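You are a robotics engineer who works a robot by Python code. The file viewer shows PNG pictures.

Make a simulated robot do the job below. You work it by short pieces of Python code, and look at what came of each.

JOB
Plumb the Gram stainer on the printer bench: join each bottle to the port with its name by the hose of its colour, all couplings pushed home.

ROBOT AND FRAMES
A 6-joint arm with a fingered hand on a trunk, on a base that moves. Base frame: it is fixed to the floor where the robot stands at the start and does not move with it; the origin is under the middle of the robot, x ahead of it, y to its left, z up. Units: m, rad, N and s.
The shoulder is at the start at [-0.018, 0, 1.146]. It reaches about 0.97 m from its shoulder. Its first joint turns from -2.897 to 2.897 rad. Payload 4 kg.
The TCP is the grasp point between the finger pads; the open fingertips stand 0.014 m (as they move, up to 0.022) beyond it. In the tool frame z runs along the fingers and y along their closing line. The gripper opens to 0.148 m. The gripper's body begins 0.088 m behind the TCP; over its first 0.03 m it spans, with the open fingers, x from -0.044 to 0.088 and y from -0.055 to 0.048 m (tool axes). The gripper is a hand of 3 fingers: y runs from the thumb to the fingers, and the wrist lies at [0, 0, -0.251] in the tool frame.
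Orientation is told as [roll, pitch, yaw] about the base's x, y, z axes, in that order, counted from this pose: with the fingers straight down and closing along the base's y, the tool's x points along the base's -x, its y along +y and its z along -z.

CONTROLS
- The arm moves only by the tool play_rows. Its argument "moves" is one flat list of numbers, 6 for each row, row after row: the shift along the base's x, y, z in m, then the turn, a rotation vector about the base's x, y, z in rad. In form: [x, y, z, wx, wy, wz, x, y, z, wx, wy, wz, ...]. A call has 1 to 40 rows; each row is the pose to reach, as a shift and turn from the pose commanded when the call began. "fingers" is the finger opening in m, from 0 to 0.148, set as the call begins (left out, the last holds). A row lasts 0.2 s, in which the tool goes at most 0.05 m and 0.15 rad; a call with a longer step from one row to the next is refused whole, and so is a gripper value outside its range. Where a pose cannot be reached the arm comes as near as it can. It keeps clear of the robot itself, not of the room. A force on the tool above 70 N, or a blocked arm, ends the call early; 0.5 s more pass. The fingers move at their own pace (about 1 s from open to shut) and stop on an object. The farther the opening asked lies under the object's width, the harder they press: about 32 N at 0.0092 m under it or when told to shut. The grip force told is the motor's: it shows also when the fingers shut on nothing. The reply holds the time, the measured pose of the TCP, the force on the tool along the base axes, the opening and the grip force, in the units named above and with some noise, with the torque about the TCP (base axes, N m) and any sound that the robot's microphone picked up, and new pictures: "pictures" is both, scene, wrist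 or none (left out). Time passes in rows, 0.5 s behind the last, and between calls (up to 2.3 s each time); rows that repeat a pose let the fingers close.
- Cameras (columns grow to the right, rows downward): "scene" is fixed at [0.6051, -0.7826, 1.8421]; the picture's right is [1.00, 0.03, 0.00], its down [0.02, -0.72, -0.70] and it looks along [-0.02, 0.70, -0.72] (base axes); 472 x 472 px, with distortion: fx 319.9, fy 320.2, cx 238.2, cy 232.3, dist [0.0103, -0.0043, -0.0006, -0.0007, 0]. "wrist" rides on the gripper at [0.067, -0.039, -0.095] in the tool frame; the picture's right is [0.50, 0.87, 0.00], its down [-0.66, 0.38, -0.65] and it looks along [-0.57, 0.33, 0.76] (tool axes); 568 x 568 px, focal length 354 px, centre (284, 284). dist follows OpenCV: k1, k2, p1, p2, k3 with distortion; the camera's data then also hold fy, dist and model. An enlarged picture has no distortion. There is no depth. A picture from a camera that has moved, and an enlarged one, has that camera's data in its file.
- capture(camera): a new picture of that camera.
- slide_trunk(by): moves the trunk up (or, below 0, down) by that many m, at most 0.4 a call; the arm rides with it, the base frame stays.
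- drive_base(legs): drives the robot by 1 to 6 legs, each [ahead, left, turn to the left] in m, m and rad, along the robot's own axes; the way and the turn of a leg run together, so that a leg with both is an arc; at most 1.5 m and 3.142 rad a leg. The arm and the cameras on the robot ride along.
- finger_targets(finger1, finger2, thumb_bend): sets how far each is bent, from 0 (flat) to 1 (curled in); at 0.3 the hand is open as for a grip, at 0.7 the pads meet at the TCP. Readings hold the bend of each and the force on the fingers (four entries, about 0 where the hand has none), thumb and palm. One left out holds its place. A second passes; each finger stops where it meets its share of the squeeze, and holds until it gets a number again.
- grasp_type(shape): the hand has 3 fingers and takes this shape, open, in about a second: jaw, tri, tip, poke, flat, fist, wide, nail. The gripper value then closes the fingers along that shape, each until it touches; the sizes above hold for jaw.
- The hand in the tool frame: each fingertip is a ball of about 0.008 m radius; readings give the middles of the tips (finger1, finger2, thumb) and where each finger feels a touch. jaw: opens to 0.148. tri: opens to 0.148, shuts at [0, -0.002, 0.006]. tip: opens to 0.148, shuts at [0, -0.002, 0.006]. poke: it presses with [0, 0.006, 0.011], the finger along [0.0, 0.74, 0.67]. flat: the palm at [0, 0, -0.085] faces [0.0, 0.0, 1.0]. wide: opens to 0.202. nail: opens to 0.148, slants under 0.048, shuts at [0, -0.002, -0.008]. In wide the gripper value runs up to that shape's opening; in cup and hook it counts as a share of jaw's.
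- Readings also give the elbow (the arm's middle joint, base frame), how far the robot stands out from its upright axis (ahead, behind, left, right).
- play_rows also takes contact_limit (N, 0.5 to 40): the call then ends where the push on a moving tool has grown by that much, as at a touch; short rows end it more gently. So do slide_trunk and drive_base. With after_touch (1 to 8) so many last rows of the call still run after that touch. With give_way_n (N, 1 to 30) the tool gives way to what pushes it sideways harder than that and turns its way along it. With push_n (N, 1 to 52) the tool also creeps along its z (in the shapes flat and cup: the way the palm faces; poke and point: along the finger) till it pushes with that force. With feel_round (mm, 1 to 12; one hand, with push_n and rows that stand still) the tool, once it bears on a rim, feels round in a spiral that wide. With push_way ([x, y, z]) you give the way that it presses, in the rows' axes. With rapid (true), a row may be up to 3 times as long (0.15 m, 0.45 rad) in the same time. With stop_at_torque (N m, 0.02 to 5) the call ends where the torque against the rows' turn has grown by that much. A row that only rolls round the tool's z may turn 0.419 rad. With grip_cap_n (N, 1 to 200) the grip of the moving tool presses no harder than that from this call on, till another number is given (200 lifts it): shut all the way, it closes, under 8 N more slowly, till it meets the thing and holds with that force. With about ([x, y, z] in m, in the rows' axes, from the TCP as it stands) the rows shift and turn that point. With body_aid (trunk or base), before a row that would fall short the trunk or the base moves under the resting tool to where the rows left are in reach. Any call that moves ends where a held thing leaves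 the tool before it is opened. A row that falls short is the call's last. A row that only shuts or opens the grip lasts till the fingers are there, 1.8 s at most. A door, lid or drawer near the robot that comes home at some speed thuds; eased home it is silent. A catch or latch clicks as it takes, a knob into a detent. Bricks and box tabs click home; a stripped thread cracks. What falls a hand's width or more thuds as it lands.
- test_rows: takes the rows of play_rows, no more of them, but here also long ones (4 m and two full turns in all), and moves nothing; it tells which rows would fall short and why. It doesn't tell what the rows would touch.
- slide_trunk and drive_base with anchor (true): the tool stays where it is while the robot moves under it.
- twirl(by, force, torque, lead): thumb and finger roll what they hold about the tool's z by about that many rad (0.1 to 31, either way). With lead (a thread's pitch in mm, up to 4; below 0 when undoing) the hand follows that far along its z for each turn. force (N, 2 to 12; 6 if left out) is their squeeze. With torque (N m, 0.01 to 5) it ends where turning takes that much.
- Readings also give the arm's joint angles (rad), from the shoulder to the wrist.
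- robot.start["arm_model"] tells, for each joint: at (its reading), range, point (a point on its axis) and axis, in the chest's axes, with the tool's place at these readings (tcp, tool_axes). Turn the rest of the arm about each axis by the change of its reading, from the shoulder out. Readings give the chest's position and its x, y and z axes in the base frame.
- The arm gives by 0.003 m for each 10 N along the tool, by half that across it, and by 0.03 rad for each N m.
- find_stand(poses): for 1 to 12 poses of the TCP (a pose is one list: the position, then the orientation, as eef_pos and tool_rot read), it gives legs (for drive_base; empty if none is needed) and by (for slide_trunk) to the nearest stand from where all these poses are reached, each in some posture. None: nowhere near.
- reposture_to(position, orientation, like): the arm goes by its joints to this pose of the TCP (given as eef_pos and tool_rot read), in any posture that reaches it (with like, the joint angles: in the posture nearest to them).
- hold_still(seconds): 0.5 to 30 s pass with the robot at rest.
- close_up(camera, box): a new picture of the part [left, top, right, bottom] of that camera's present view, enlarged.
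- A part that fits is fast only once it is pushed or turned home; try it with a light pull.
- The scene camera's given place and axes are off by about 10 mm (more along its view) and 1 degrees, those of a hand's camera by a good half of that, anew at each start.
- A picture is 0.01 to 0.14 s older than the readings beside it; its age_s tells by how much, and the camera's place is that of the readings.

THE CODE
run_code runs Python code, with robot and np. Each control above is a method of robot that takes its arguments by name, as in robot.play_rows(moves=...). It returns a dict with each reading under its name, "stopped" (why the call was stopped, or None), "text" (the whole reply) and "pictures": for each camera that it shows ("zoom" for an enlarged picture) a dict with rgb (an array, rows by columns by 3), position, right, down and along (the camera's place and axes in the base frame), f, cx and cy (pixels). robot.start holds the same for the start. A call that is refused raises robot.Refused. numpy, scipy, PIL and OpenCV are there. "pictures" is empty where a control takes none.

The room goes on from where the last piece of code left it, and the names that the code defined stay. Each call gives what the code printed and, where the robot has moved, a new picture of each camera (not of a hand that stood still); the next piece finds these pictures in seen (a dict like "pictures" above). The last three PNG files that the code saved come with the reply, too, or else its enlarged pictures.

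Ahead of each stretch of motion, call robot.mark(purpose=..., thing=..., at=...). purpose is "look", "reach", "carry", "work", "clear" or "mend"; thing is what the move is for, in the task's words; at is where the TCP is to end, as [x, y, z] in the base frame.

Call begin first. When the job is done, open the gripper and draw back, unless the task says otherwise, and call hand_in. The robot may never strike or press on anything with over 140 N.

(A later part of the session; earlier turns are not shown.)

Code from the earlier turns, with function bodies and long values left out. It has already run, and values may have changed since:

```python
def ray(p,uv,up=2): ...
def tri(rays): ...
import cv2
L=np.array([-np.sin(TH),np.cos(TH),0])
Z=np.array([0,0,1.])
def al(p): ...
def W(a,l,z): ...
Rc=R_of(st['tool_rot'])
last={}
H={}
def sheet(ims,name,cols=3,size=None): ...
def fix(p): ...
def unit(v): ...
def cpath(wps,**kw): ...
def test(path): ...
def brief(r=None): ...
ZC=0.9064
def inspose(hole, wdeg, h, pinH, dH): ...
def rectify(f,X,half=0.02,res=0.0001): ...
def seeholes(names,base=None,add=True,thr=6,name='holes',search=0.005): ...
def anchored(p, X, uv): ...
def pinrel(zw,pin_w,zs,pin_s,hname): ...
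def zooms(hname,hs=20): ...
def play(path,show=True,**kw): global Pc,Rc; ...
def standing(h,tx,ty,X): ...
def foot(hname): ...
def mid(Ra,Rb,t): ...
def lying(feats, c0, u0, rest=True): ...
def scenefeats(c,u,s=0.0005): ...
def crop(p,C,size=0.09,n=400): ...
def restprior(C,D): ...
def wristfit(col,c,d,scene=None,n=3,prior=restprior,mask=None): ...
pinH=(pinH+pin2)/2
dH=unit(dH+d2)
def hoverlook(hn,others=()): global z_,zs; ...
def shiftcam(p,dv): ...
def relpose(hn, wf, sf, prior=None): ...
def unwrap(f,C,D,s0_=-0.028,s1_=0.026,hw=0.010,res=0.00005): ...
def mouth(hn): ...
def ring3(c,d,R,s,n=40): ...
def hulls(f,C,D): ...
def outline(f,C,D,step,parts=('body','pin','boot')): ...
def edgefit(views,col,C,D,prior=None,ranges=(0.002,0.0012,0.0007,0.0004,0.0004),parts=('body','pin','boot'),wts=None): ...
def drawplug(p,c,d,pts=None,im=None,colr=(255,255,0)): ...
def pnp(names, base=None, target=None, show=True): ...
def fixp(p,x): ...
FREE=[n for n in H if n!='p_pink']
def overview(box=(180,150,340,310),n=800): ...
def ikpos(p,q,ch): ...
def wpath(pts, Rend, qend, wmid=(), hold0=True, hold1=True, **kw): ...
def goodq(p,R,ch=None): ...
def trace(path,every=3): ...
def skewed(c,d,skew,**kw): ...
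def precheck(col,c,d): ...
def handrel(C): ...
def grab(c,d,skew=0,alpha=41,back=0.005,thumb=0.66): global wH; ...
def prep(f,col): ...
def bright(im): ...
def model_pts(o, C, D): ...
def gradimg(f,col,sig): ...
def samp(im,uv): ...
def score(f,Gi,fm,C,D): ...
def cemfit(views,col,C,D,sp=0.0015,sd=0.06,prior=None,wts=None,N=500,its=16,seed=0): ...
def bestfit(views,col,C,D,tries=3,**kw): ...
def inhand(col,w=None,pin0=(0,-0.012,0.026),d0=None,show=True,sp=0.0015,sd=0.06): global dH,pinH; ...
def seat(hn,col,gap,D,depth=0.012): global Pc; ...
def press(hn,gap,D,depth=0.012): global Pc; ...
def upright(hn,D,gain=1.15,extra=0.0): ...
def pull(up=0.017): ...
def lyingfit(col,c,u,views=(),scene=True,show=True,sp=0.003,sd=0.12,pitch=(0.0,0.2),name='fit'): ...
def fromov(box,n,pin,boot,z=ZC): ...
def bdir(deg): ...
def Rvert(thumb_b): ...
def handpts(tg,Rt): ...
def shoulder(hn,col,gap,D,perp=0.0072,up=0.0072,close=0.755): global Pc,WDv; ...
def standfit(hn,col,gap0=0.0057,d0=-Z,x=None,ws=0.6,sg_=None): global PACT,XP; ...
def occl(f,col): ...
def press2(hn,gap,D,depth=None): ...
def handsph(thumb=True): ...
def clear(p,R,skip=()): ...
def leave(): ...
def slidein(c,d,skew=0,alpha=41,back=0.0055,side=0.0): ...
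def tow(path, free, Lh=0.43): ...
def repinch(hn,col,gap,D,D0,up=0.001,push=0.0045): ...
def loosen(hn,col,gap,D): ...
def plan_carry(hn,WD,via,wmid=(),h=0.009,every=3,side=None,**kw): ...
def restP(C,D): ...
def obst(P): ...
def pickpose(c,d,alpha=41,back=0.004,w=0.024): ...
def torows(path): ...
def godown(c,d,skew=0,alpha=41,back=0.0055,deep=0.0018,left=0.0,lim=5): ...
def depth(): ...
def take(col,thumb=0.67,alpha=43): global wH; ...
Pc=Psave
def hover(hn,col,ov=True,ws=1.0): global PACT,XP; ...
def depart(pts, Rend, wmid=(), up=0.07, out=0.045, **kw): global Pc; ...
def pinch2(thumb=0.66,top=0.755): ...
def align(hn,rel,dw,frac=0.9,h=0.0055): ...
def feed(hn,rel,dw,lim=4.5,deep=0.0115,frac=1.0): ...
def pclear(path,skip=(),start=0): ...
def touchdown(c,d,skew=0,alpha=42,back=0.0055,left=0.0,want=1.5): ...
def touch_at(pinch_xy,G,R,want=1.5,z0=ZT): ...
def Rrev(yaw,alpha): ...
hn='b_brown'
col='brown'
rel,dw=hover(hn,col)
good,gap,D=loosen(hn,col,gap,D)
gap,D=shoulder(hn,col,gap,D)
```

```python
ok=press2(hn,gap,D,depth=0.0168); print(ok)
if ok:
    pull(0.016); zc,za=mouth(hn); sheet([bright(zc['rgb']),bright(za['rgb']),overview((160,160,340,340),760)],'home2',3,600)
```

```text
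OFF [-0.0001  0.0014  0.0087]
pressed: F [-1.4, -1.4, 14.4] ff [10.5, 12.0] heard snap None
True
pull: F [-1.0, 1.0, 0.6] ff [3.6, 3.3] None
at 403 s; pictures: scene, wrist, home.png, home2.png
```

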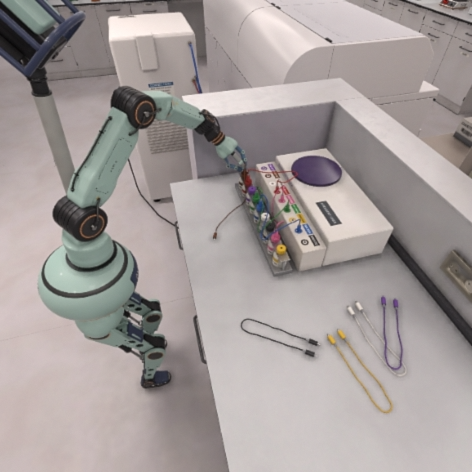

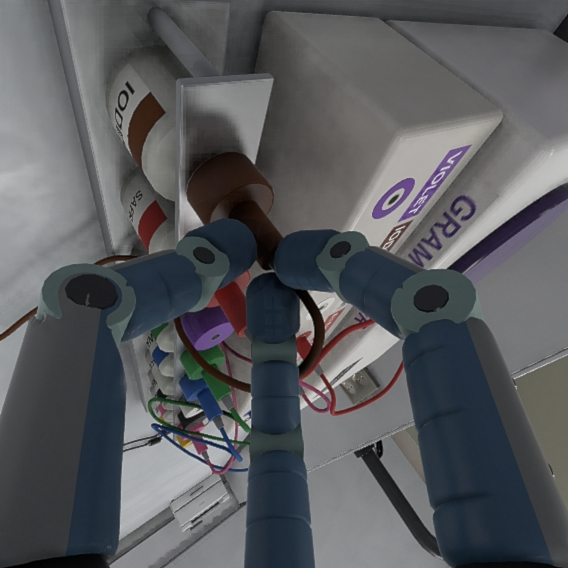

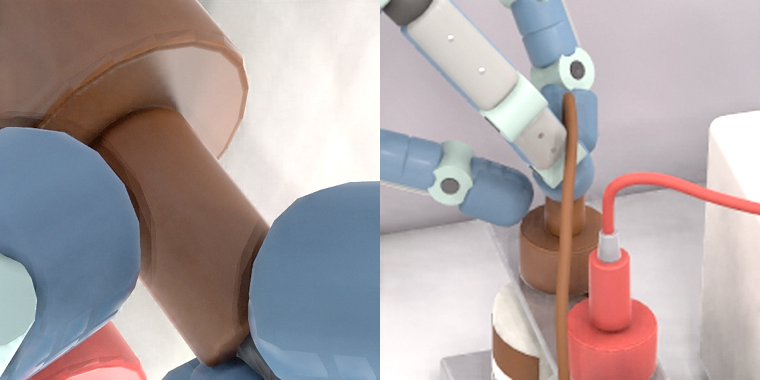

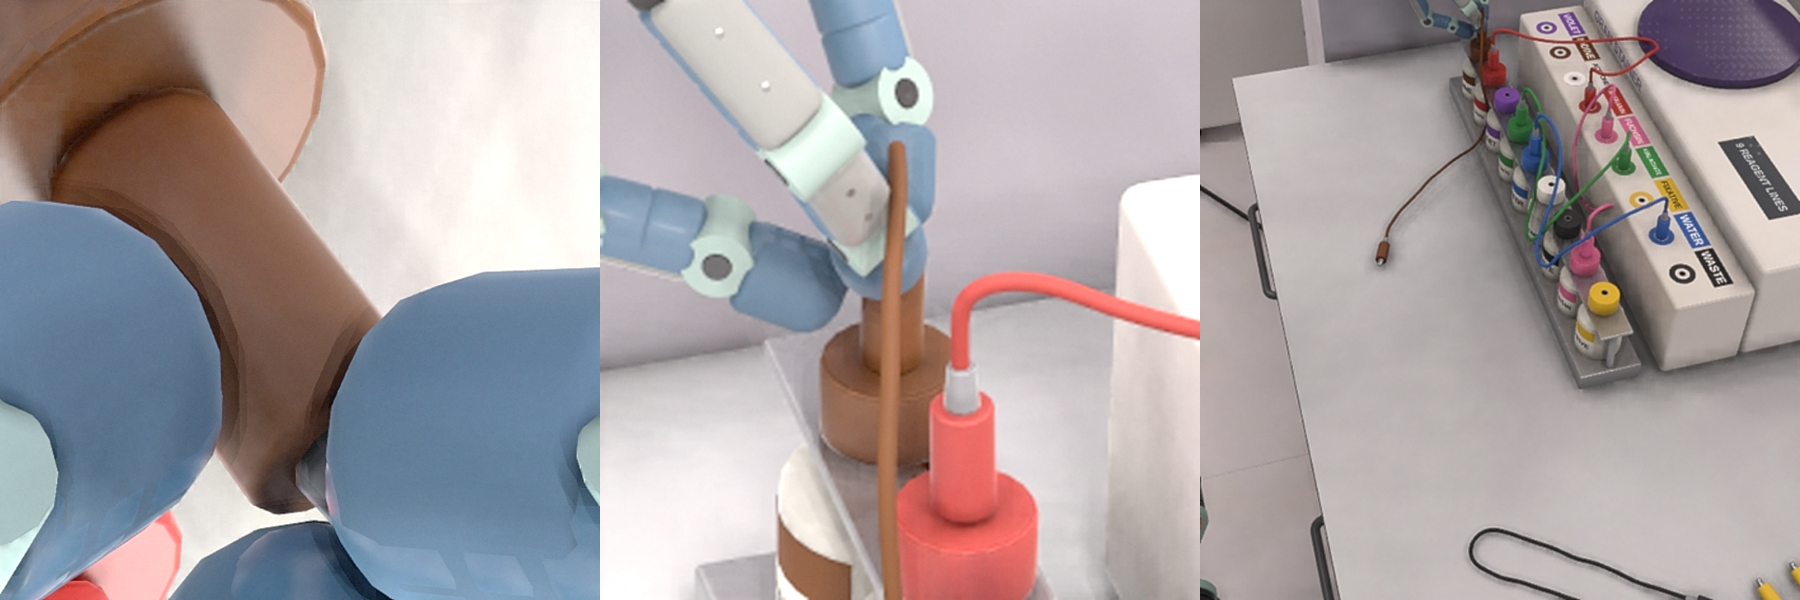

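```python
c,u=fromov((160,160,340,340),600,(181,265),(186,238)); c,d=lyingfit('brown',c,u,name='f1')
for sk in (-20,0,20):
    tg,Rt=skewed(c,d,sk,alpha=43,back=0.0055)
    print(sk,np.round(al(tg),3),np.round(goodq(tg,Rt)[[0,1,3,4,5,6]],2),clear(tg,Rt)[:2])
print(last['joint angles'])
```

```text
brown c [0.4767 0.1045 0.9069] al [ 0.4862 -0.0411  0.9069] yaw -94.6 pitch -2.4 scores [54.7, 54.7, 54.6] spread 0.1
-20 [ 0.488 -0.036  0.92 ] [-0.33  0.87  1.47 -0.41  1.5  -0.3 ] [(30, 'b_red', [0.0, 0.0, -0.25]), (41, 'b_violet_cap', [0.0, 0.0, -0.25])]
0 [ 0.488 -0.036  0.92 ] [-0.42  0.8   1.64 -0.61  1.35 -0.39] [(67, 'b_red', [0.0, 0.0, -0.25]), (75, 'base', [-0.06, 0.03, -0.04])]
20 [ 0.489 -0.036  0.92 ] [-0.49  0.72  1.85 -0.84  1.18 -0.42] [(88, 'base', [-0.06, 0.03, -0.04]), (102, 'plate', [-0.06, 0.03, -0.04])]
[-0.658, 0.627, 0.0, 1.484, -0.986, 0.787, 1.651]
at 403 s; pictures: f1.png
```

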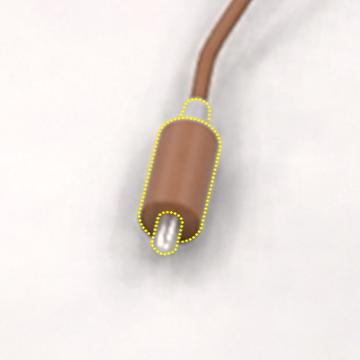

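```python
d=unit([d[0],d[1],0]); SK=5
tg,Rt=skewed(c,d,SK,alpha=43,back=0.0055)
path=depart([W(0.52,0.08,1.13),tg+Z*0.09,tg+Z*0.05,tg+Z*0.018],Rt,vmax=0.04)
trace(path,2); t=test(path); m=pclear(path,start=2)
if 'every row' in t and m>15:
    robot.mark(purpose='clear',thing='brown plug on the iodine bottle',at=path[2][0].tolist())
    robot.mark(purpose='reach',thing='other brown plug',at=tg.tolist())
    r=play(path,fingers=0.024); brief()
    C,D=precheck('brown',c,d)
```

```text
0 [0.663 0.213 1.051] wr [0.51 0.27 1.24] [-0.68  0.59  1.51 -0.99  0.8   1.67] 
2 [0.63  0.225 1.111] wr [0.48 0.28 1.3 ] [-0.74  0.48  1.53 -0.92  0.9   1.61] 
4 [0.622 0.224 1.123] wr [0.47 0.28 1.32] [-0.75  0.46  1.52 -0.89  0.94  1.39] 
6 [0.606 0.209 1.133] wr [0.47 0.28 1.33] [-0.75  0.42  1.55 -0.85  1.    1.11] 
8 [0.583 0.178 1.136] wr [0.46 0.26 1.34] [-0.74  0.37  1.61 -0.82  1.05  0.85] 
10 [0.554 0.132 1.132] wr [0.45 0.23 1.34] [-0.71  0.3   1.72 -0.78  1.1   0.6 ] 
12 [0.528 0.084 1.116] wr [0.45 0.2  1.32] [-0.66  0.27  1.8  -0.75  1.14  0.37] 
14 [0.509 0.038 1.085] wr [0.46 0.18 1.29] [-0.6   0.31  1.85 -0.73  1.18  0.15] 
16 [ 0.497 -0.004  1.042] wr [0.49 0.15 1.24] [-0.52  0.4   1.86 -0.7   1.22 -0.04] 
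18 [ 0.489 -0.034  1.   ] wr [0.52 0.13 1.18] [-0.45  0.53  1.82 -0.67  1.26 -0.25] 
20 [ 0.488 -0.036  0.951] wr [0.54 0.14 1.12] [-0.43  0.68  1.74 -0.65  1.3  -0.42] 
21 [ 0.488 -0.036  0.938] wr [0.54 0.14 1.11] [-0.43  0.72  1.72 -0.65  1.3  -0.43] 
22 rows: every row is in reach
least room [((30, 'wall', [0.07, -0.04, -0.1]), 2), ((31, 'wall', [0.07, -0.04, -0.1]), 3), ((35, 'wall', [0.07, -0.04, -0.1]), 4)]
t 408.2 stop None pos [0.4777 0.1094 0.9374] al [ 0.4887 -0.0368  0.9374] rpy [-0.821, 0.005, 0.013] F [0.8, -0.5, 0.5] w 0.0228 gf 0.0
 bend [0.63, 0.63, 0.64] ff [0.0, 0.0, 0.1, 0.1, 0.0, 0.0] tq [0.0, 0.03, 0.0] 
 tips(grip) [[0.0181, 0.0098, 0.0059], [-0.0177, 0.0093, 0.0064], [-0.0006, -0.0191, 0.0055]]
brown c [0.4769 0.1039 0.9065] al [ 0.4863 -0.0418  0.9065] yaw -94.4 pitch -0.1 scores [92.9, 92.9, 92.9] spread 0.0
at 408 s; pictures: scene, wrist, fit.png
```

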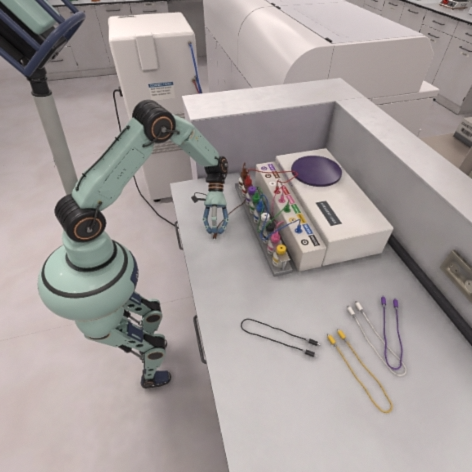

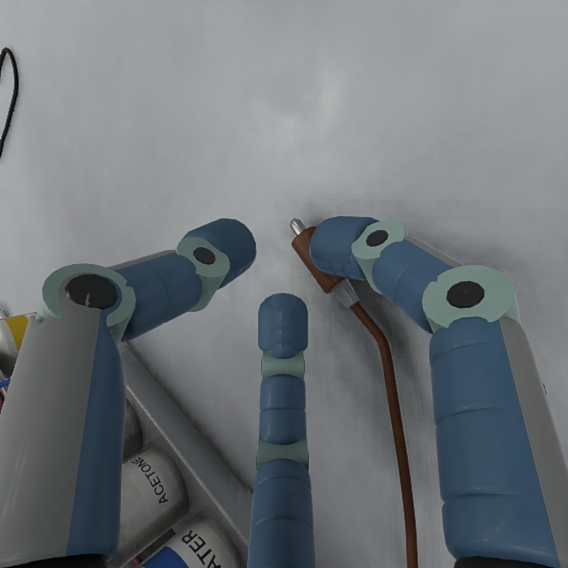

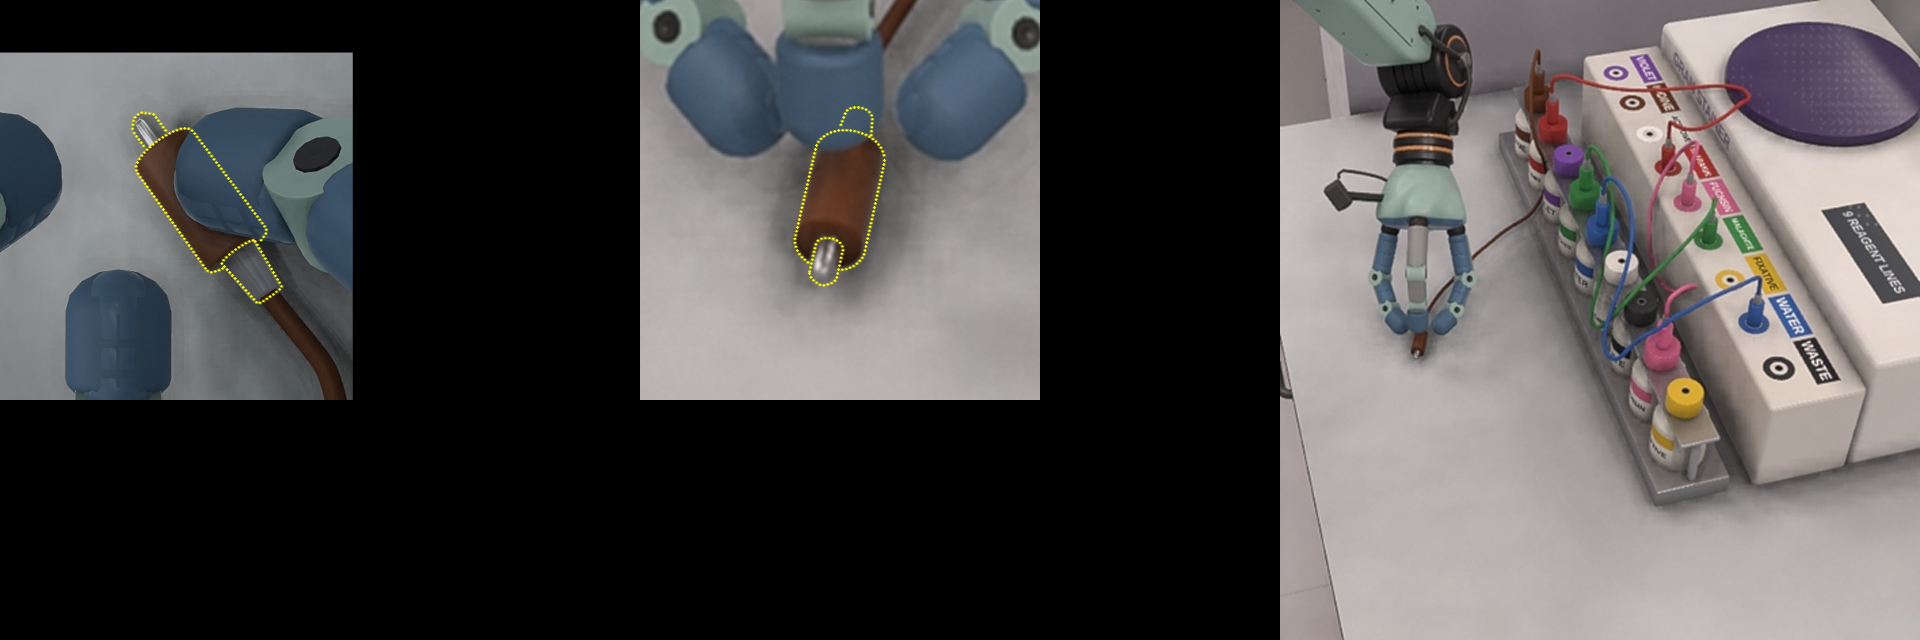

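```python
c=np.array([C[0],C[1],ZC]); d=unit([D[0],D[1],0])
ok=touchdown(c,d,2,43); print(ok)
if ok: ok=take('brown',thumb=0.665,alpha=43)
```

```text
cmd-cam [-1.5  0.4  2.4] cmd-eef [-0.4  0.2  0.7]
down by [ -1.5  -0.2 -19.7]
t 409.5 stop None pos [0.4763 0.1108 0.9188] al [ 0.4878 -0.035   0.9188] rpy [-0.819, 0.001, -0.033] F [0.0, 0.1, 3.7] w 0.0227 gf 0.1
 ff [1.1, 1.7, 0.0, 0.0, 0.1, 0.0] left [0. 0. 0.]
True
step 1 [2.7, 3.2] [0.0136, -0.0139]
t 411.3 stop None pos [0.4777 0.1114 0.9183] al [ 0.4893 -0.0348  0.9183] rpy [-0.819, 0.001, -0.033] F [0.4, -0.2, -0.4] w 0.008 gf 6.5
 bend [0.67, 0.67, 0.66] ff [6.3, 6.4, 0.1, 0.0, 0.0, 0.0] tq [0.03, -0.04, 0.01] 
 tips(grip) [[0.0117, 0.0038, 0.0069], [-0.0112, 0.0038, 0.0071], [0.0002, -0.0158, 0.0056]]
 touch(grip) [[0.0064, 0.0035, 0.0071], [-0.0078, 0.0049, 0.0071], None]
  ['mean force: [0.41, -0.09, 0.94]']
in hand: pin [ 0.0012 -0.0133  0.0258] d [ 0.027  -0.7057  0.708 ] alpha 44.9 scores [45.7, 45.7, 45.7] spread 0.0
tips above the axis (mm) [1.2 1.1] from the rear [7.7 7.3]
at 411 s; pictures: scene, wrist, fit.png
```

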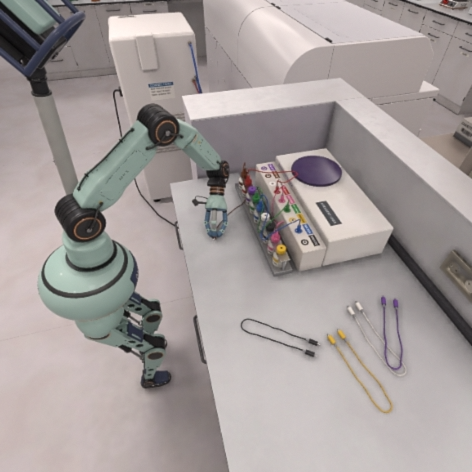

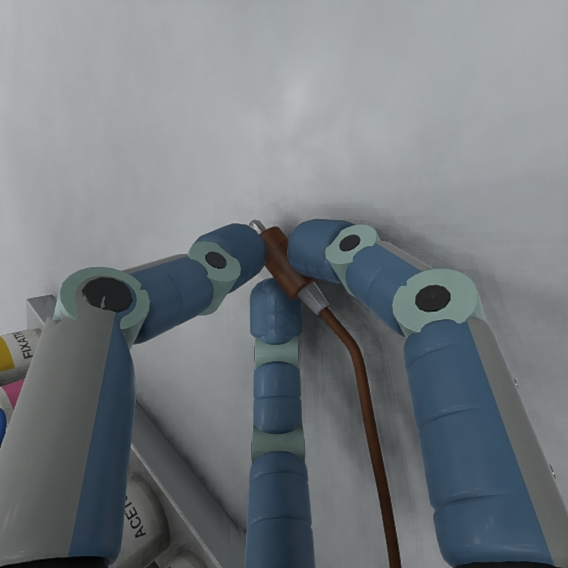

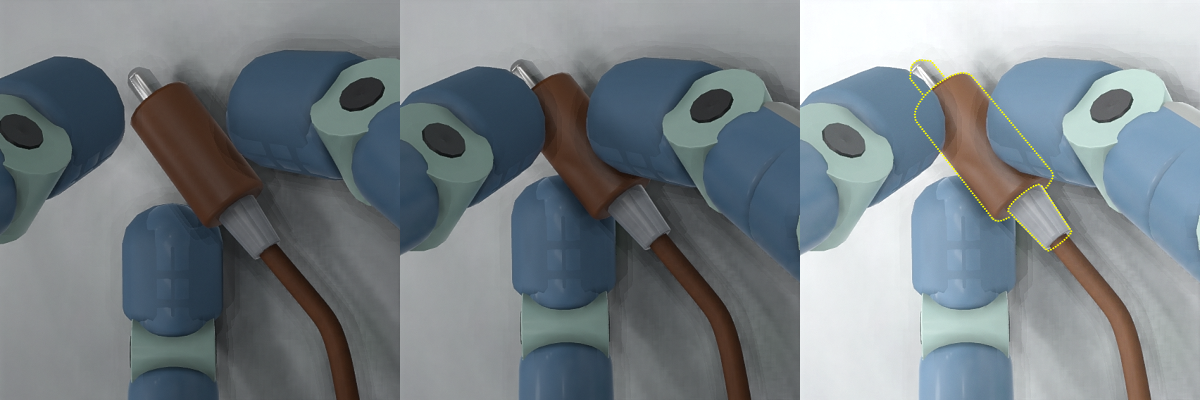

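```python
hn='p_brown'
for WD in (-16,-20,-24,-28,-32):
    tg,Rt=inspose(H[hn],WD,-0.004,pinH,dH); print(WD,np.round(al(tg),3),np.round(goodq(tg,Rt)[[0,1,3,4,5,6]],2),clear(tg,Rt))
zz=robot.close_up(camera='scene',box=[232,160,302,230])['pictures']['zoom']; sheet([cv2.resize(zz['rgb'],(900,900),interpolation=cv2.INTER_CUBIC)],'fit',1)
```

```text
-16 [0.758 0.146 1.042] [-0.5   0.69  1.39 -1.09  0.66  1.55] [(-2, 'machine', [0.0, -0.03, 0.0]), (0, 'b_red', [0.0, -0.06, -0.04]), (13, 'b_red_cap', [0.0, -0.06, -0.04])]
-20 [0.758 0.147 1.042] [-0.51  0.71  1.35 -1.07  0.73  1.57] [(-2, 'machine', [0.0, -0.03, 0.0]), (6, 'b_red', [0.0, -0.06, -0.04]), (14, 'b_red_cap', [0.0, -0.06, -0.04])]
-24 [0.758 0.147 1.042] [-0.53  0.74  1.29 -1.04  0.8   1.6 ] [(-2, 'machine', [0.0, -0.03, 0.0]), (12, 'b_red', [0.0, -0.06, -0.04]), (13, 'b_brown', [0.0, -0.06, -0.06])]
-28 [0.758 0.148 1.042] [-0.54  0.77  1.23 -1.01  0.87  1.62] [(-2, 'machine', [0.0, -0.03, 0.0]), (8, 'b_brown', [0.0, -0.06, -0.06]), (17, 'b_brown_cap', [0.0, -0.06, -0.04])]
-32 [0.759 0.149 1.042] [-0.55  0.8   1.17 -0.99  0.95  1.64] [(-2, 'machine', [0.0, -0.03, 0.0]), (5, 'b_brown', [0.0, -0.06, -0.06]), (15, 'b_brown_cap', [0.0, -0.06, -0.04])]
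at 411 s; pictures: fit.png
```

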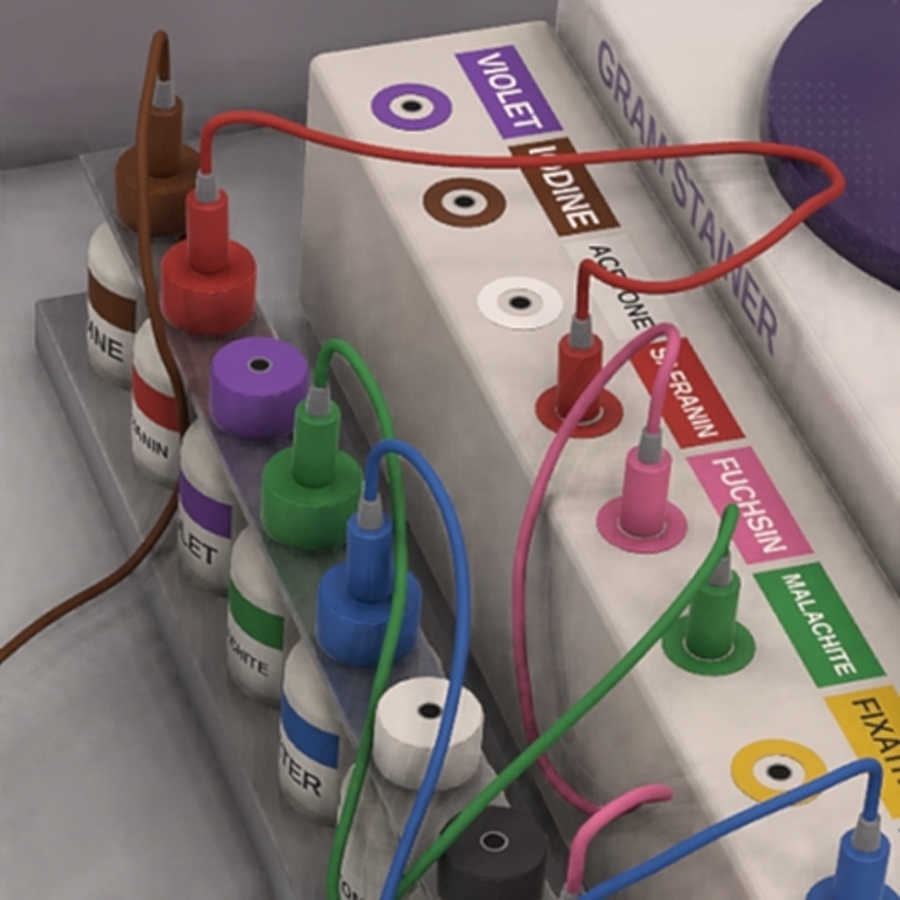

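```python
WD=-24
tg,Rt,path=plan_carry(hn,WD,[W(0.50,0.0,1.07),W(0.58,0.10,1.19),W(0.72,0.15,1.18)],h=0.05,vmax=0.035)
t=test(path); m=pclear(path,start=1)
if 'every row' in t and m>15:
    robot.mark(purpose='carry',thing='brown plug to the iodine port',at=(tg-Z*0.042).tolist())
    r=play(path); brief()
w=robot.capture(camera='wrist')['pictures']['wrist']; zz=robot.close_up(camera='scene',box=[222,140,312,230])['pictures']['zoom']
sheet([cv2.resize(zz['rgb'],(900,900),interpolation=cv2.INTER_CUBIC),cv2.resize(bright(w['rgb']),(900,900),interpolation=cv2.INTER_CUBIC)],'fit',2)
```

```text
goal [-0.53  0.68  1.24 -0.96  0.86  1.48]
0 [ 0.487 -0.036  0.922] wr [0.55 0.14 1.09] [-0.42  0.76  1.69 -0.62  1.3  -0.4 ] 
3 [ 0.491 -0.026  1.002] wr [0.52 0.14 1.19] [-0.45  0.53  1.8  -0.64  1.27 -0.31] 
6 [0.511 0.011 1.078] wr [0.48 0.15 1.28] [-0.53  0.33  1.83 -0.69  1.21 -0.04] 
9 [0.546 0.057 1.139] wr [0.46 0.17 1.35] [-0.59  0.24  1.77 -0.74  1.14  0.25] 
12 [0.593 0.098 1.176] wr [0.47 0.19 1.38] [-0.62  0.25  1.66 -0.8   1.07  0.58] 
15 [0.662 0.129 1.184] wr [0.52 0.21 1.37] [-0.6   0.37  1.48 -0.86  0.99  0.93] 
18 [0.737 0.149 1.163] wr [0.57 0.22 1.34] [-0.56  0.55  1.29 -0.93  0.9   1.31] 
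21 [0.758 0.147 1.096] wr [0.6  0.22 1.27] [-0.53  0.68  1.24 -0.96  0.86  1.48] 
22 rows: every row is in reach
least room [((36, 'b_red', [0.0, -0.06, -0.04]), 21), ((46, 'b_red', [0.0, -0.06, -0.04]), 20), ((71, 'b_red', [0.0, -0.05, -0.03]), 19)]
t 416.4 stop None pos [0.6835 0.3636 1.097 ] al [0.7605 0.1452 1.097 ] rpy [0.783, -0.032, -1.685] F [0.7, 0.0, -0.5] w 0.008 gf 6.5
 bend [0.67, 0.67, 0.66] ff [6.3, 6.3, 0.1, 0.0, 0.0, 0.0] tq [0.0, -0.01, 0.03] 
 tips(grip) [[0.0117, 0.0038, 0.0069], [-0.0112, 0.0038, 0.0071], [0.0002, -0.0158, 0.0056]]
 touch(grip) [[0.0065, 0.0043, 0.0071], [-0.0065, 0.0055, 0.0076], None]
at 416 s; pictures: scene, wrist, fit.png
```

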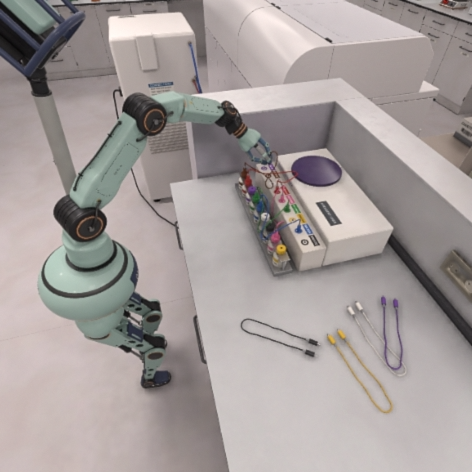

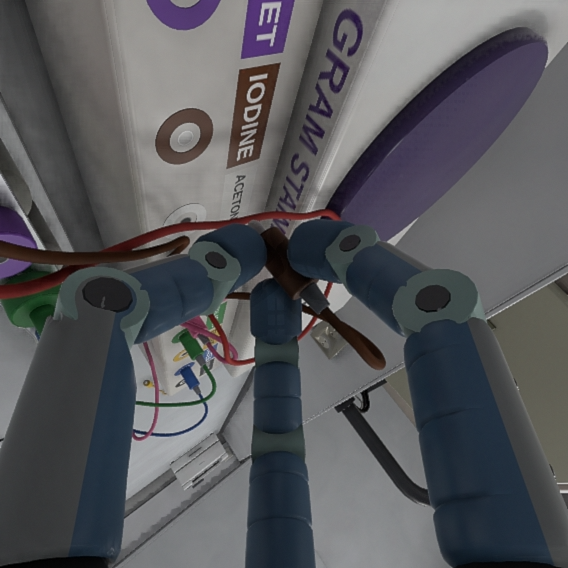

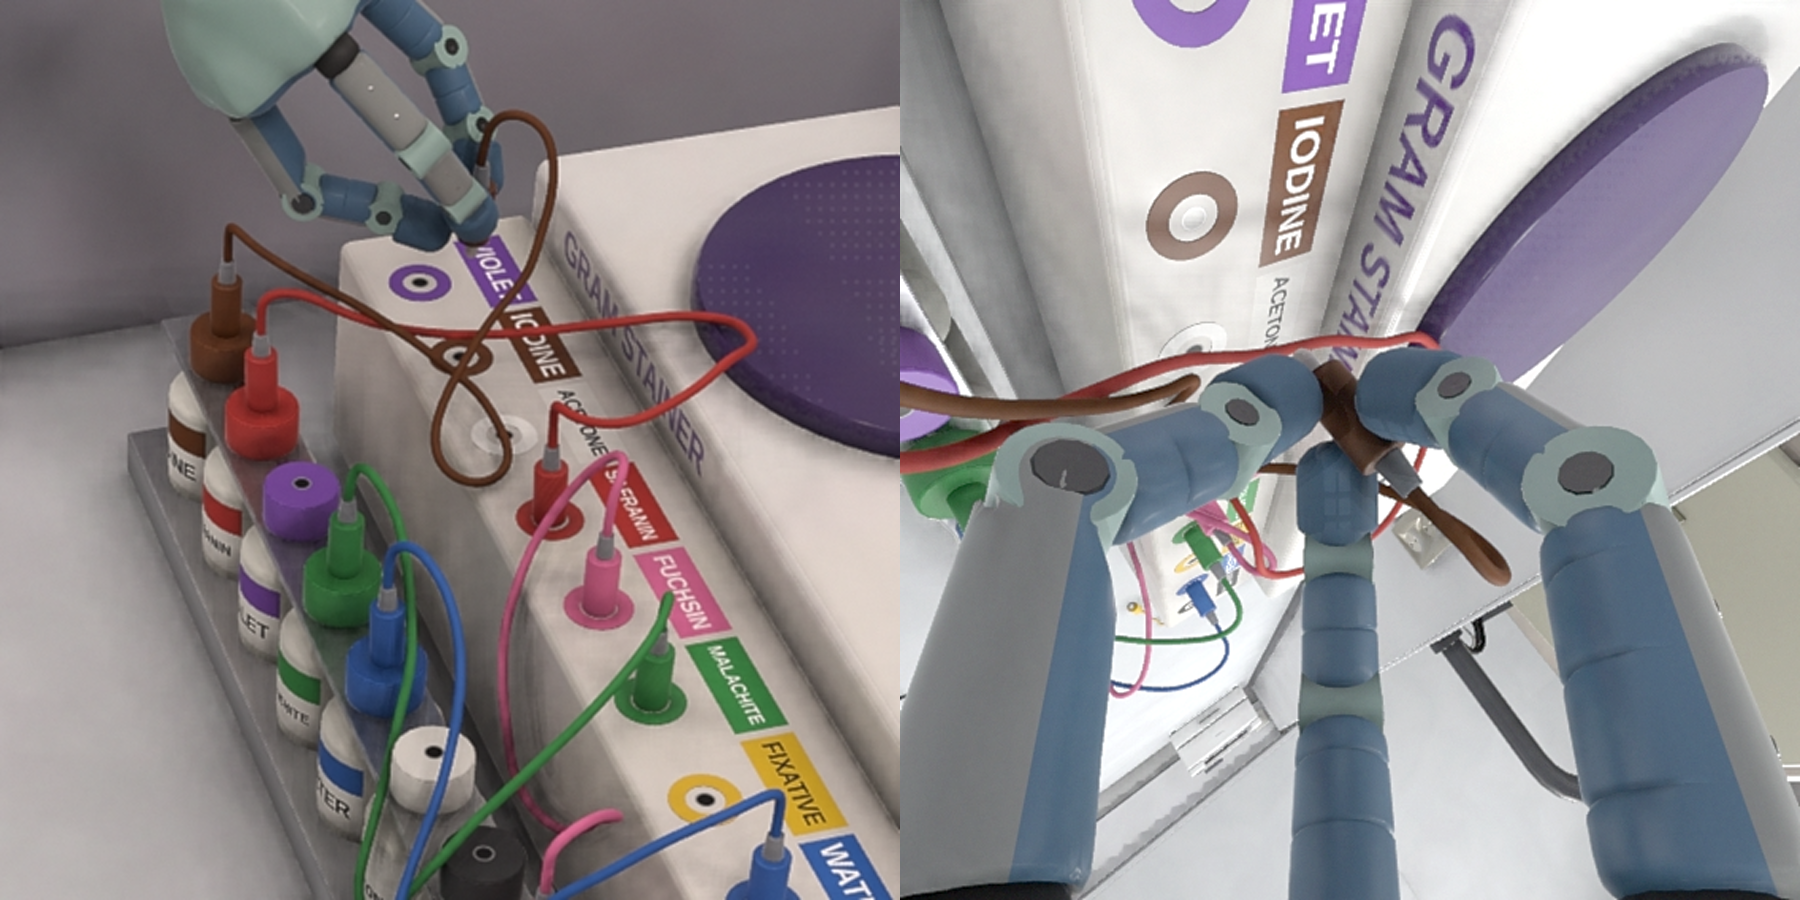

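```python
x=pnp(FREE,target=hn); fw=fixp(w,x); fz=fix(zz); nz=zz['rgb'].shape[0]/900
def match(wpts,spoly):
    sp=np.array(spoly,float)*nz; t=np.linspace(0,len(sp)-1,400); S=np.c_[np.interp(t,range(len(sp)),sp[:,0]),np.interp(t,range(len(sp)),sp[:,1])]
    for uv in wpts:
        rw=ray(fw,uv,1); best=min(((tri([rw,ray(fz,s,1)])) for s in S),key=lambda z:z[1][0]); print(uv,np.round(al(best[0]),3),'%.4f'%best[1][0])
red=[(263,325),(275,297),(310,295),(360,315),(420,330),(480,332),(560,326),(650,318),(710,317),(750,340)]
match([(60,275),(120,247),(160,233),(200,225),(240,219),(280,215),(320,214)],red)
print('brown'); br=[(230,228),(280,268),(350,305),(420,348),(470,390),(505,440),(500,475),(470,483)]
match([(20,251),(80,258),(140,255),(175,248),(188,241)],br)
print(np.round(al(H[hn]),3))
rel,dw=hover(hn,col)
```

```text
pnp [] shift [0. 0. 0.] res 0.0
(60, 275) [0.698 0.146 1.059] 0.0001
(120, 247) [0.719 0.137 1.051] 0.0000
(160, 233) [0.736 0.13  1.047] 0.0000
(200, 225) [0.755 0.123 1.045] 0.0000
(240, 219) [0.776 0.117 1.047] 0.0001
(280, 215) [0.802 0.109 1.049] 0.0001
(320, 214) [0.832 0.1   1.054] 0.0001
brown
(20, 251) [0.693 0.163 1.06 ] 0.0001
(80, 258) [0.705 0.148 1.057] 0.0001
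(140, 255) [0.725 0.127 1.051] 0.0001
(175, 248) [0.757 0.066 1.016] 0.0000
(188, 241) [0.763 0.077 1.021] 0.0003
[0.766 0.144 1.016]
in hand: pin [ 0.0006 -0.0135  0.0263] d [ 0.0387 -0.736   0.6759] alpha 47.4 scores [45.4, 45.4, 45.4] spread 0.0
pnp [] shift [0. 0. 0.] res 0.0
wrist only: pin-hole mm [ 0.6 -3.5 52.1] lean [ 2.7 -0.6] actual-cmd [ 0.5 -2.7 -0.1]
both views: pin-hole mm [ 0.3 -3.3 52.2] lean [ 3.  -0.7] [63.2, 63.2]
at 416 s; pictures: fit.png
```

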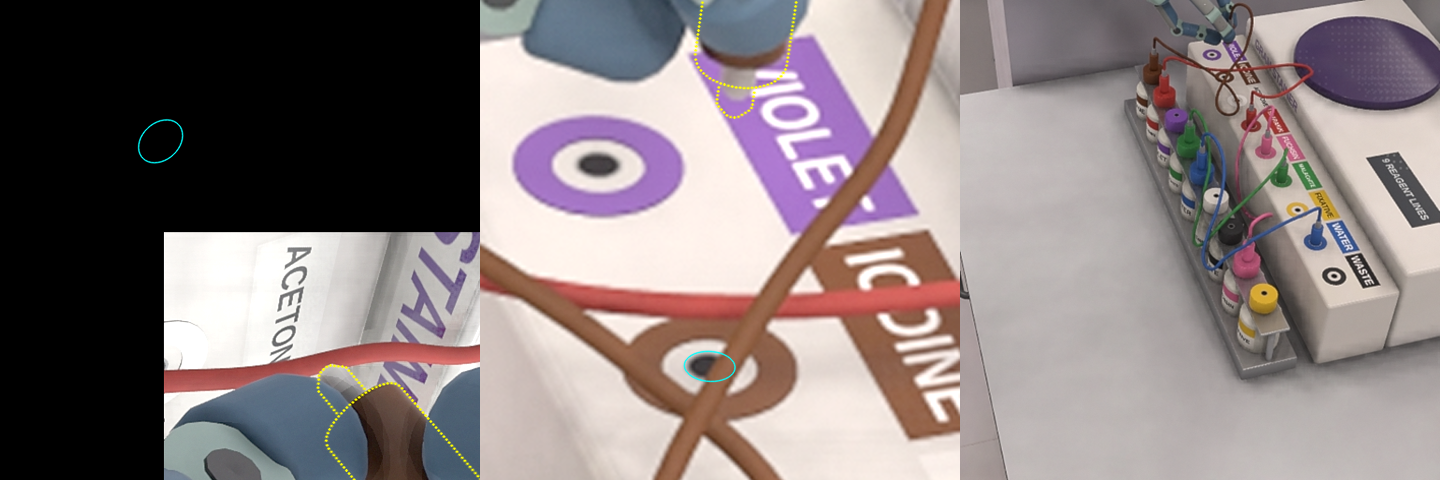

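```python
tg,Rt=inspose(H[hn],WD,0.007,pinH,dH); tg=tg+L*0.002
r=play(cpath([(0.5*(Pc+tg)+L*0.003,mid(Rc,Rt,0.6)),(tg,Rt)],vmax=0.016)); brief()
OTHER=['red']; rel,dw=hover(hn,col); depth()
```

```text
t 418.0 stop None pos [0.68   0.3682 1.0537] al [0.7585 0.1507 1.0537] rpy [0.825, -0.042, -1.689] F [-0.5, 0.3, -1.1] w 0.008 gf 6.5
 bend [0.67, 0.67, 0.66] ff [6.3, 6.3, 0.1, 0.0, 0.0, 0.1] tq [0.03, 0.01, -0.03] 
 tips(grip) [[0.0117, 0.0038, 0.0069], [-0.0112, 0.0038, 0.0071], [0.0002, -0.0158, 0.0056]]
 touch(grip) [[0.0073, 0.0035, 0.0076], [-0.007, 0.0056, 0.0067], None]
in hand: pin [ 0.0006 -0.0134  0.0262] d [ 0.0286 -0.7332  0.6794] alpha 47.2 scores [48.1, 48.1, 48.0] spread 0.1
pnp [('p_violet', 20, [-0.9, -0.3]), ('p_brown', 18, [-0.9, 0.0])] shift [0.4 0.4 0.3] res 0.5
wrist only: pin-hole mm [0.8 1.1 9.4] lean [0.1 0.9] actual-cmd [ 1.6 -0.6 -0.3]
both views: pin-hole mm [-0.2  2.   9.9] lean [-0.6  1.7] [83.1, 83.1]
tips above the axis (mm) [2.4 2.3] from the rear [7.5 7. ]
at 418 s; pictures: scene, wrist, fit.png
```

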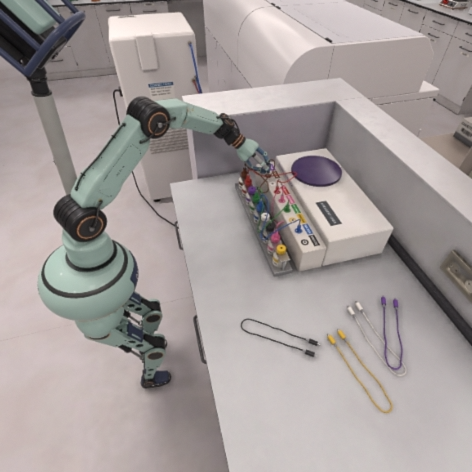

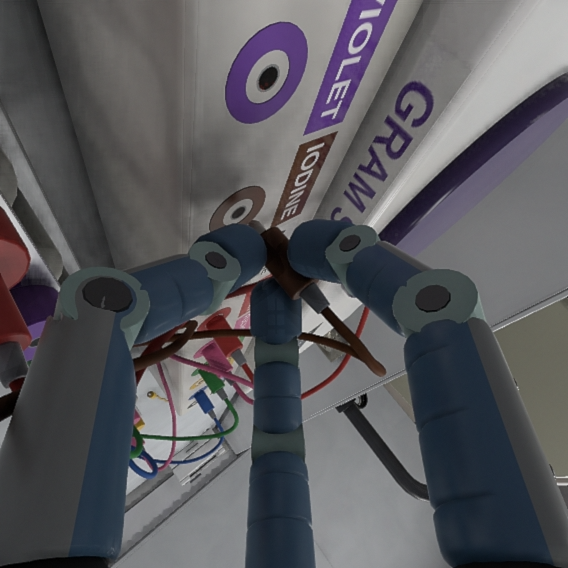

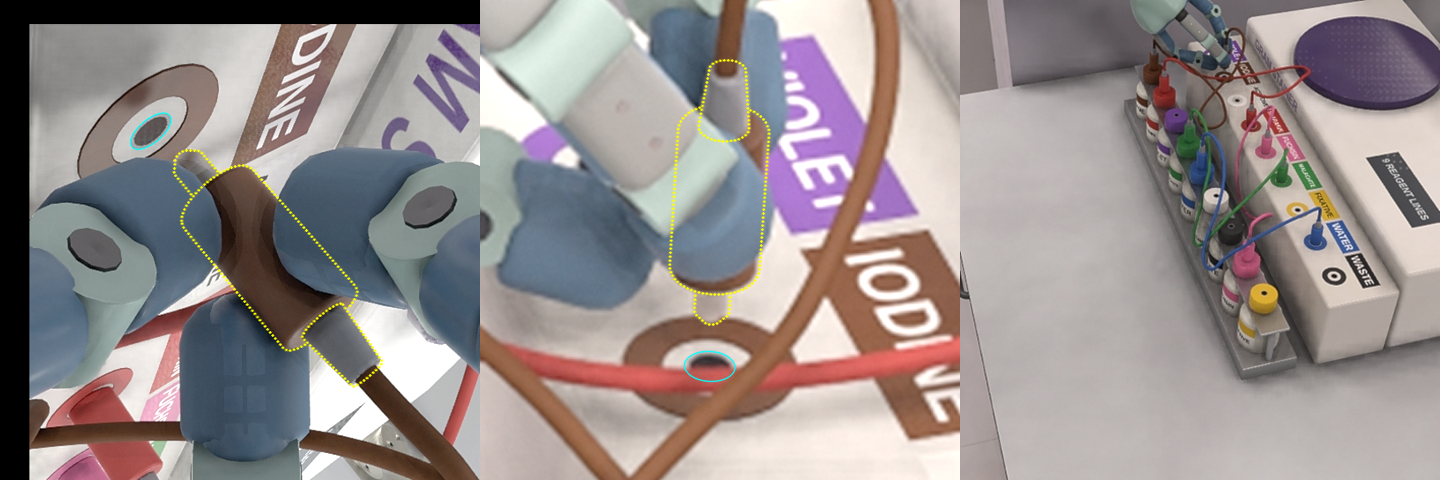

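```python
robot.mark(purpose='work',thing='brown plug into the iodine port',at=(Pc-Z*0.012).tolist())
r=align(hn,rel,dw); rel,dw=hover(hn,col)
import shutil; shutil.copy('fit.png','hov.png')
if np.linalg.norm(rel[:2])<0.0016:
    base=feed(hn,rel,dw,frac=0.8,lim=4.5); brief(); gap,D=standfit(hn,col)
```

```text
in hand: pin [ 0.0008 -0.0137  0.0259] d [ 0.03   -0.7365  0.6757] alpha 47.5 scores [46.7, 46.7, 46.7] spread 0.0
pnp [('p_violet', 24, [-0.3, -0.4])] shift [0.2 0.3 0.1] res 0.4
wrist only: pin-hole mm [ 0.  -0.2  4.1] lean [ 0.9 -0.6] actual-cmd [ 0.9 -0.1 -1.3]
both views: pin-hole mm [-0.7  0.4  4.4] lean [ 0.6 -0.2] [78.4, 78.4]
fed: ball centre 2.2 mm below the mouth F [0.1, -0.2, 1.8] ff [6.5, 6.4, 0.0, 0.0, 0.2, 0.0] stop stopped in row 9: the force on the tool changed by None
 bend [0.67, 0.67, 0.66] ff [6.5, 6.4, 0.0, 0.0, 0.2, 0.0] tq [0.02, 0.02, -0.01] 
 tips(grip) [[0.0126, 0.0053, 0.0066], [-0.0119, 0.0047, 0.0069], [0.0002, -0.0158, 0.0056]]
 touch(grip) [[0.0076, 0.0047, 0.007], [-0.0068, 0.0061, 0.0075], None]
  ["stopped in row 9: the force on the tool changed by as much as was asked; the commanded pose now lies on the row's line, as far along as the tool got"]
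pnp [('p_violet', 21, [-2.1, 0.4])] shift [0.6 0.2 0.9] res 1.2
gap 5.4 mm lean deg (x,y) [-0.1  1.1] axis off [ 0.6 -0.7  0. ] scores [58.7, 58.7] actual-cmd [ 0.1  0.6 -1. ]
at 421 s; pictures: scene, wrist, hov.png, fit.png
```

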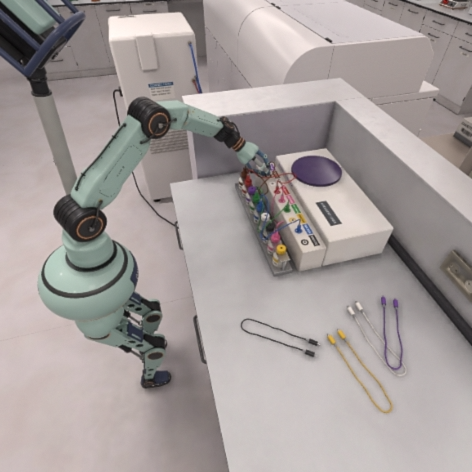

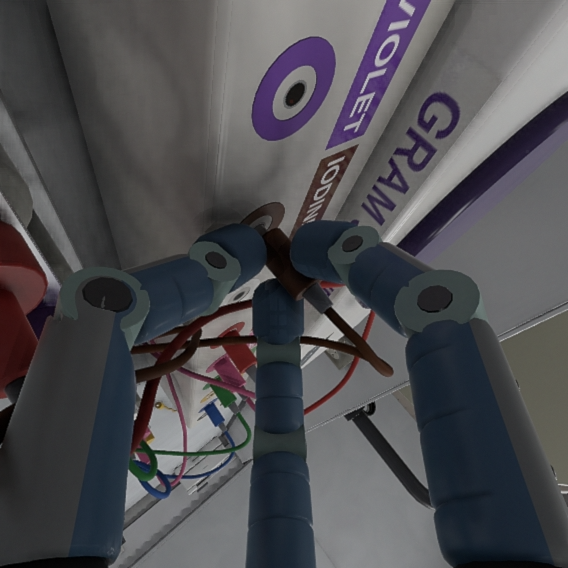

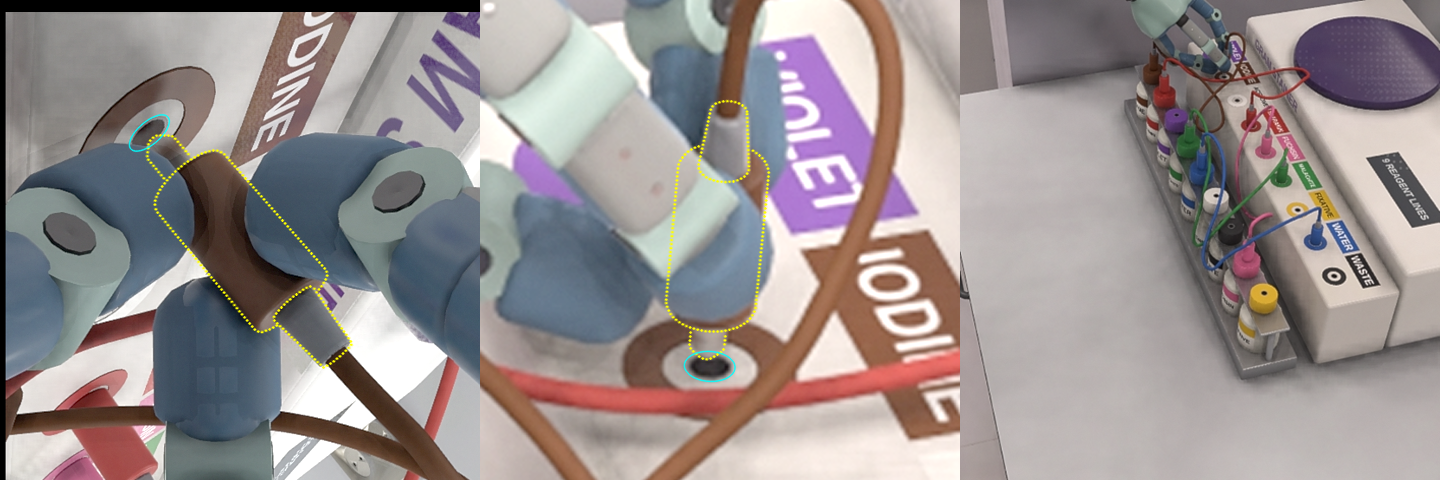

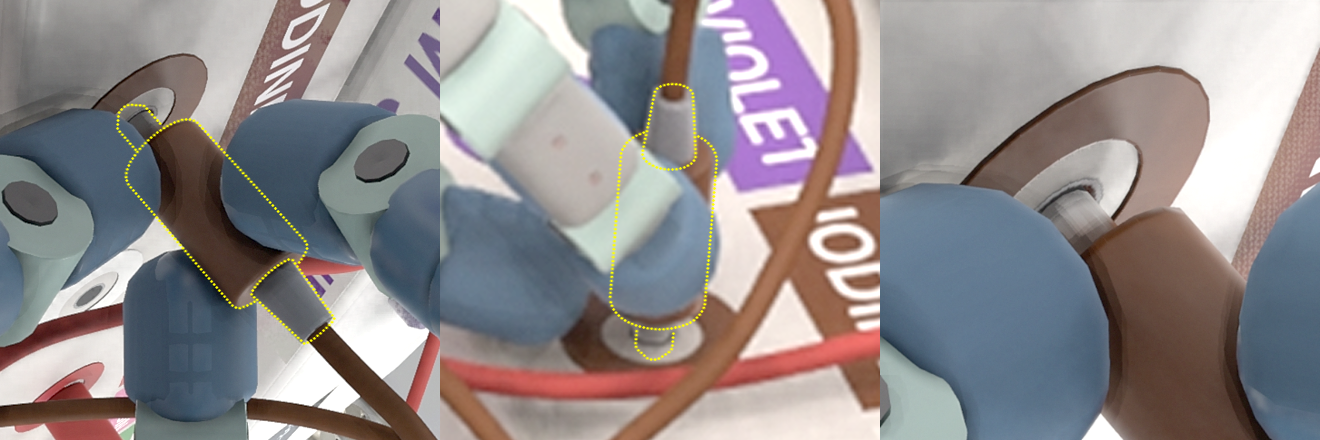

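```python
good,gap,D=loosen(hn,col,gap,D); print(good)
```

```text
loose: F [-0.4, 0.1, 1.2] ff [0.0, 0.0]
pnp [('p_violet', 20, [-2.2, 0.4])] shift [0.7 0.2 1. ] res 1.2
gap 5.5 mm lean deg (x,y) [1.3 0.8] axis off [ 0.4 -0.4 -0. ] scores [64.6, 63.8] actual-cmd [ 0.2  0.7 -1.2]
True
at 422 s; pictures: scene, wrist, fit.png
```

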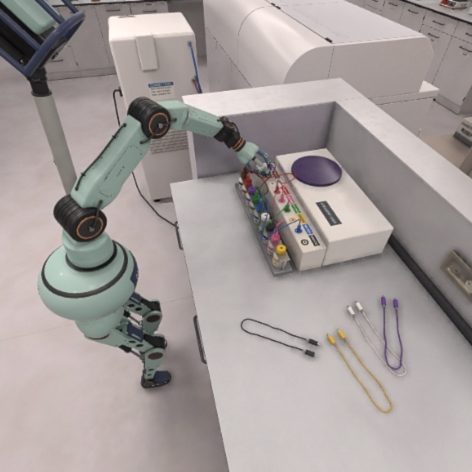

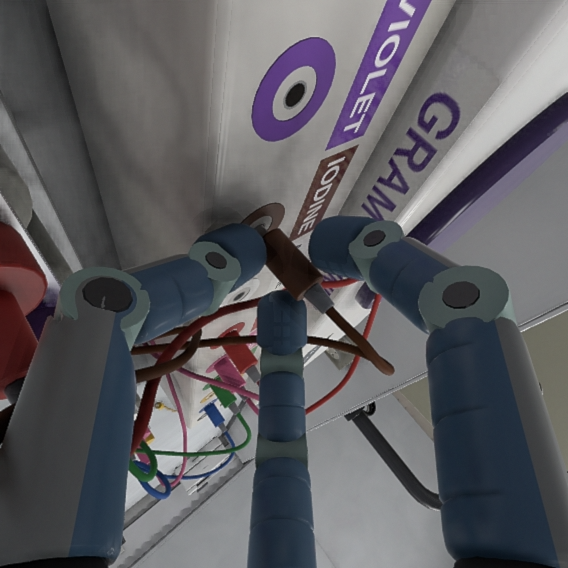

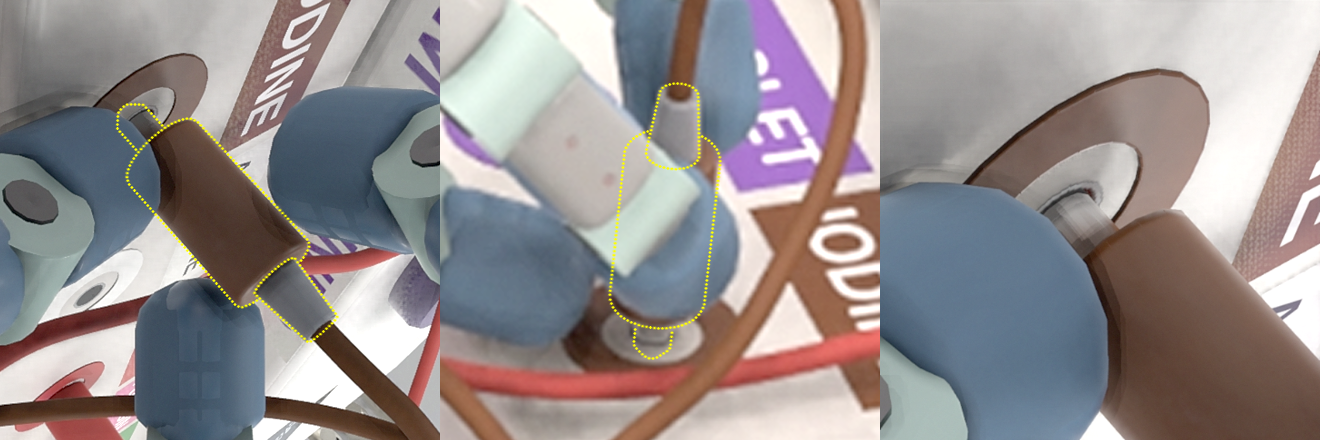

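```python
def home(hn,col,gap,D):
    gap,D=shoulder(hn,col,gap,D); shutil.copy('fit.png','sh.png')
    T=np.array(last['fingertips'][:2]); span=T[0,0]-T[1,0]
    if not(gap<0.0075 and np.linalg.norm(D[:2])<0.17 and 0.016<span<0.0225 and min(last['finger forces'][:2])>3):
        print('CHECK before pressing',span); return False,gap,D
    ok=press2(hn,gap,D,depth=0.0167); print(ok)
    if ok:
        pull(0.016); zc,za=mouth(hn); sheet([bright(zc['rgb']),bright(za['rgb']),overview((160,140,340,320),760)],'home',3,600)
    return ok,gap,D
ok,gap,D=home(hn,col,gap,D)
```

```text
on the shoulder: F [-0.2, -0.3, 2.0] ff [7.0, 7.2] [[0.0098, 0.0028, 0.0036], [-0.0096, 0.0011, 0.0028]]
pnp [('p_violet', 26, [1.2, -0.5]), ('p_white', 17, [1.9, -1.9])] shift [-0.4  0.1 -0.9] res 1.1
gap 5.7 mm lean deg (x,y) [-4.2  3.6] axis off [-0.5 -0.5  0. ] scores [53.5, 53.3] actual-cmd [-0.5 -0.2 -0.5]
OFF [-0.0006  0.0005  0.0067]
pressed: F [-0.6, -1.2, 14.9] ff [10.5, 11.1] heard snap None
True
pull: F [1.0, 0.6, -0.4] ff [3.6, 3.1] None
at 428 s; pictures: scene, wrist, fit.png, sh.png, home.png
```

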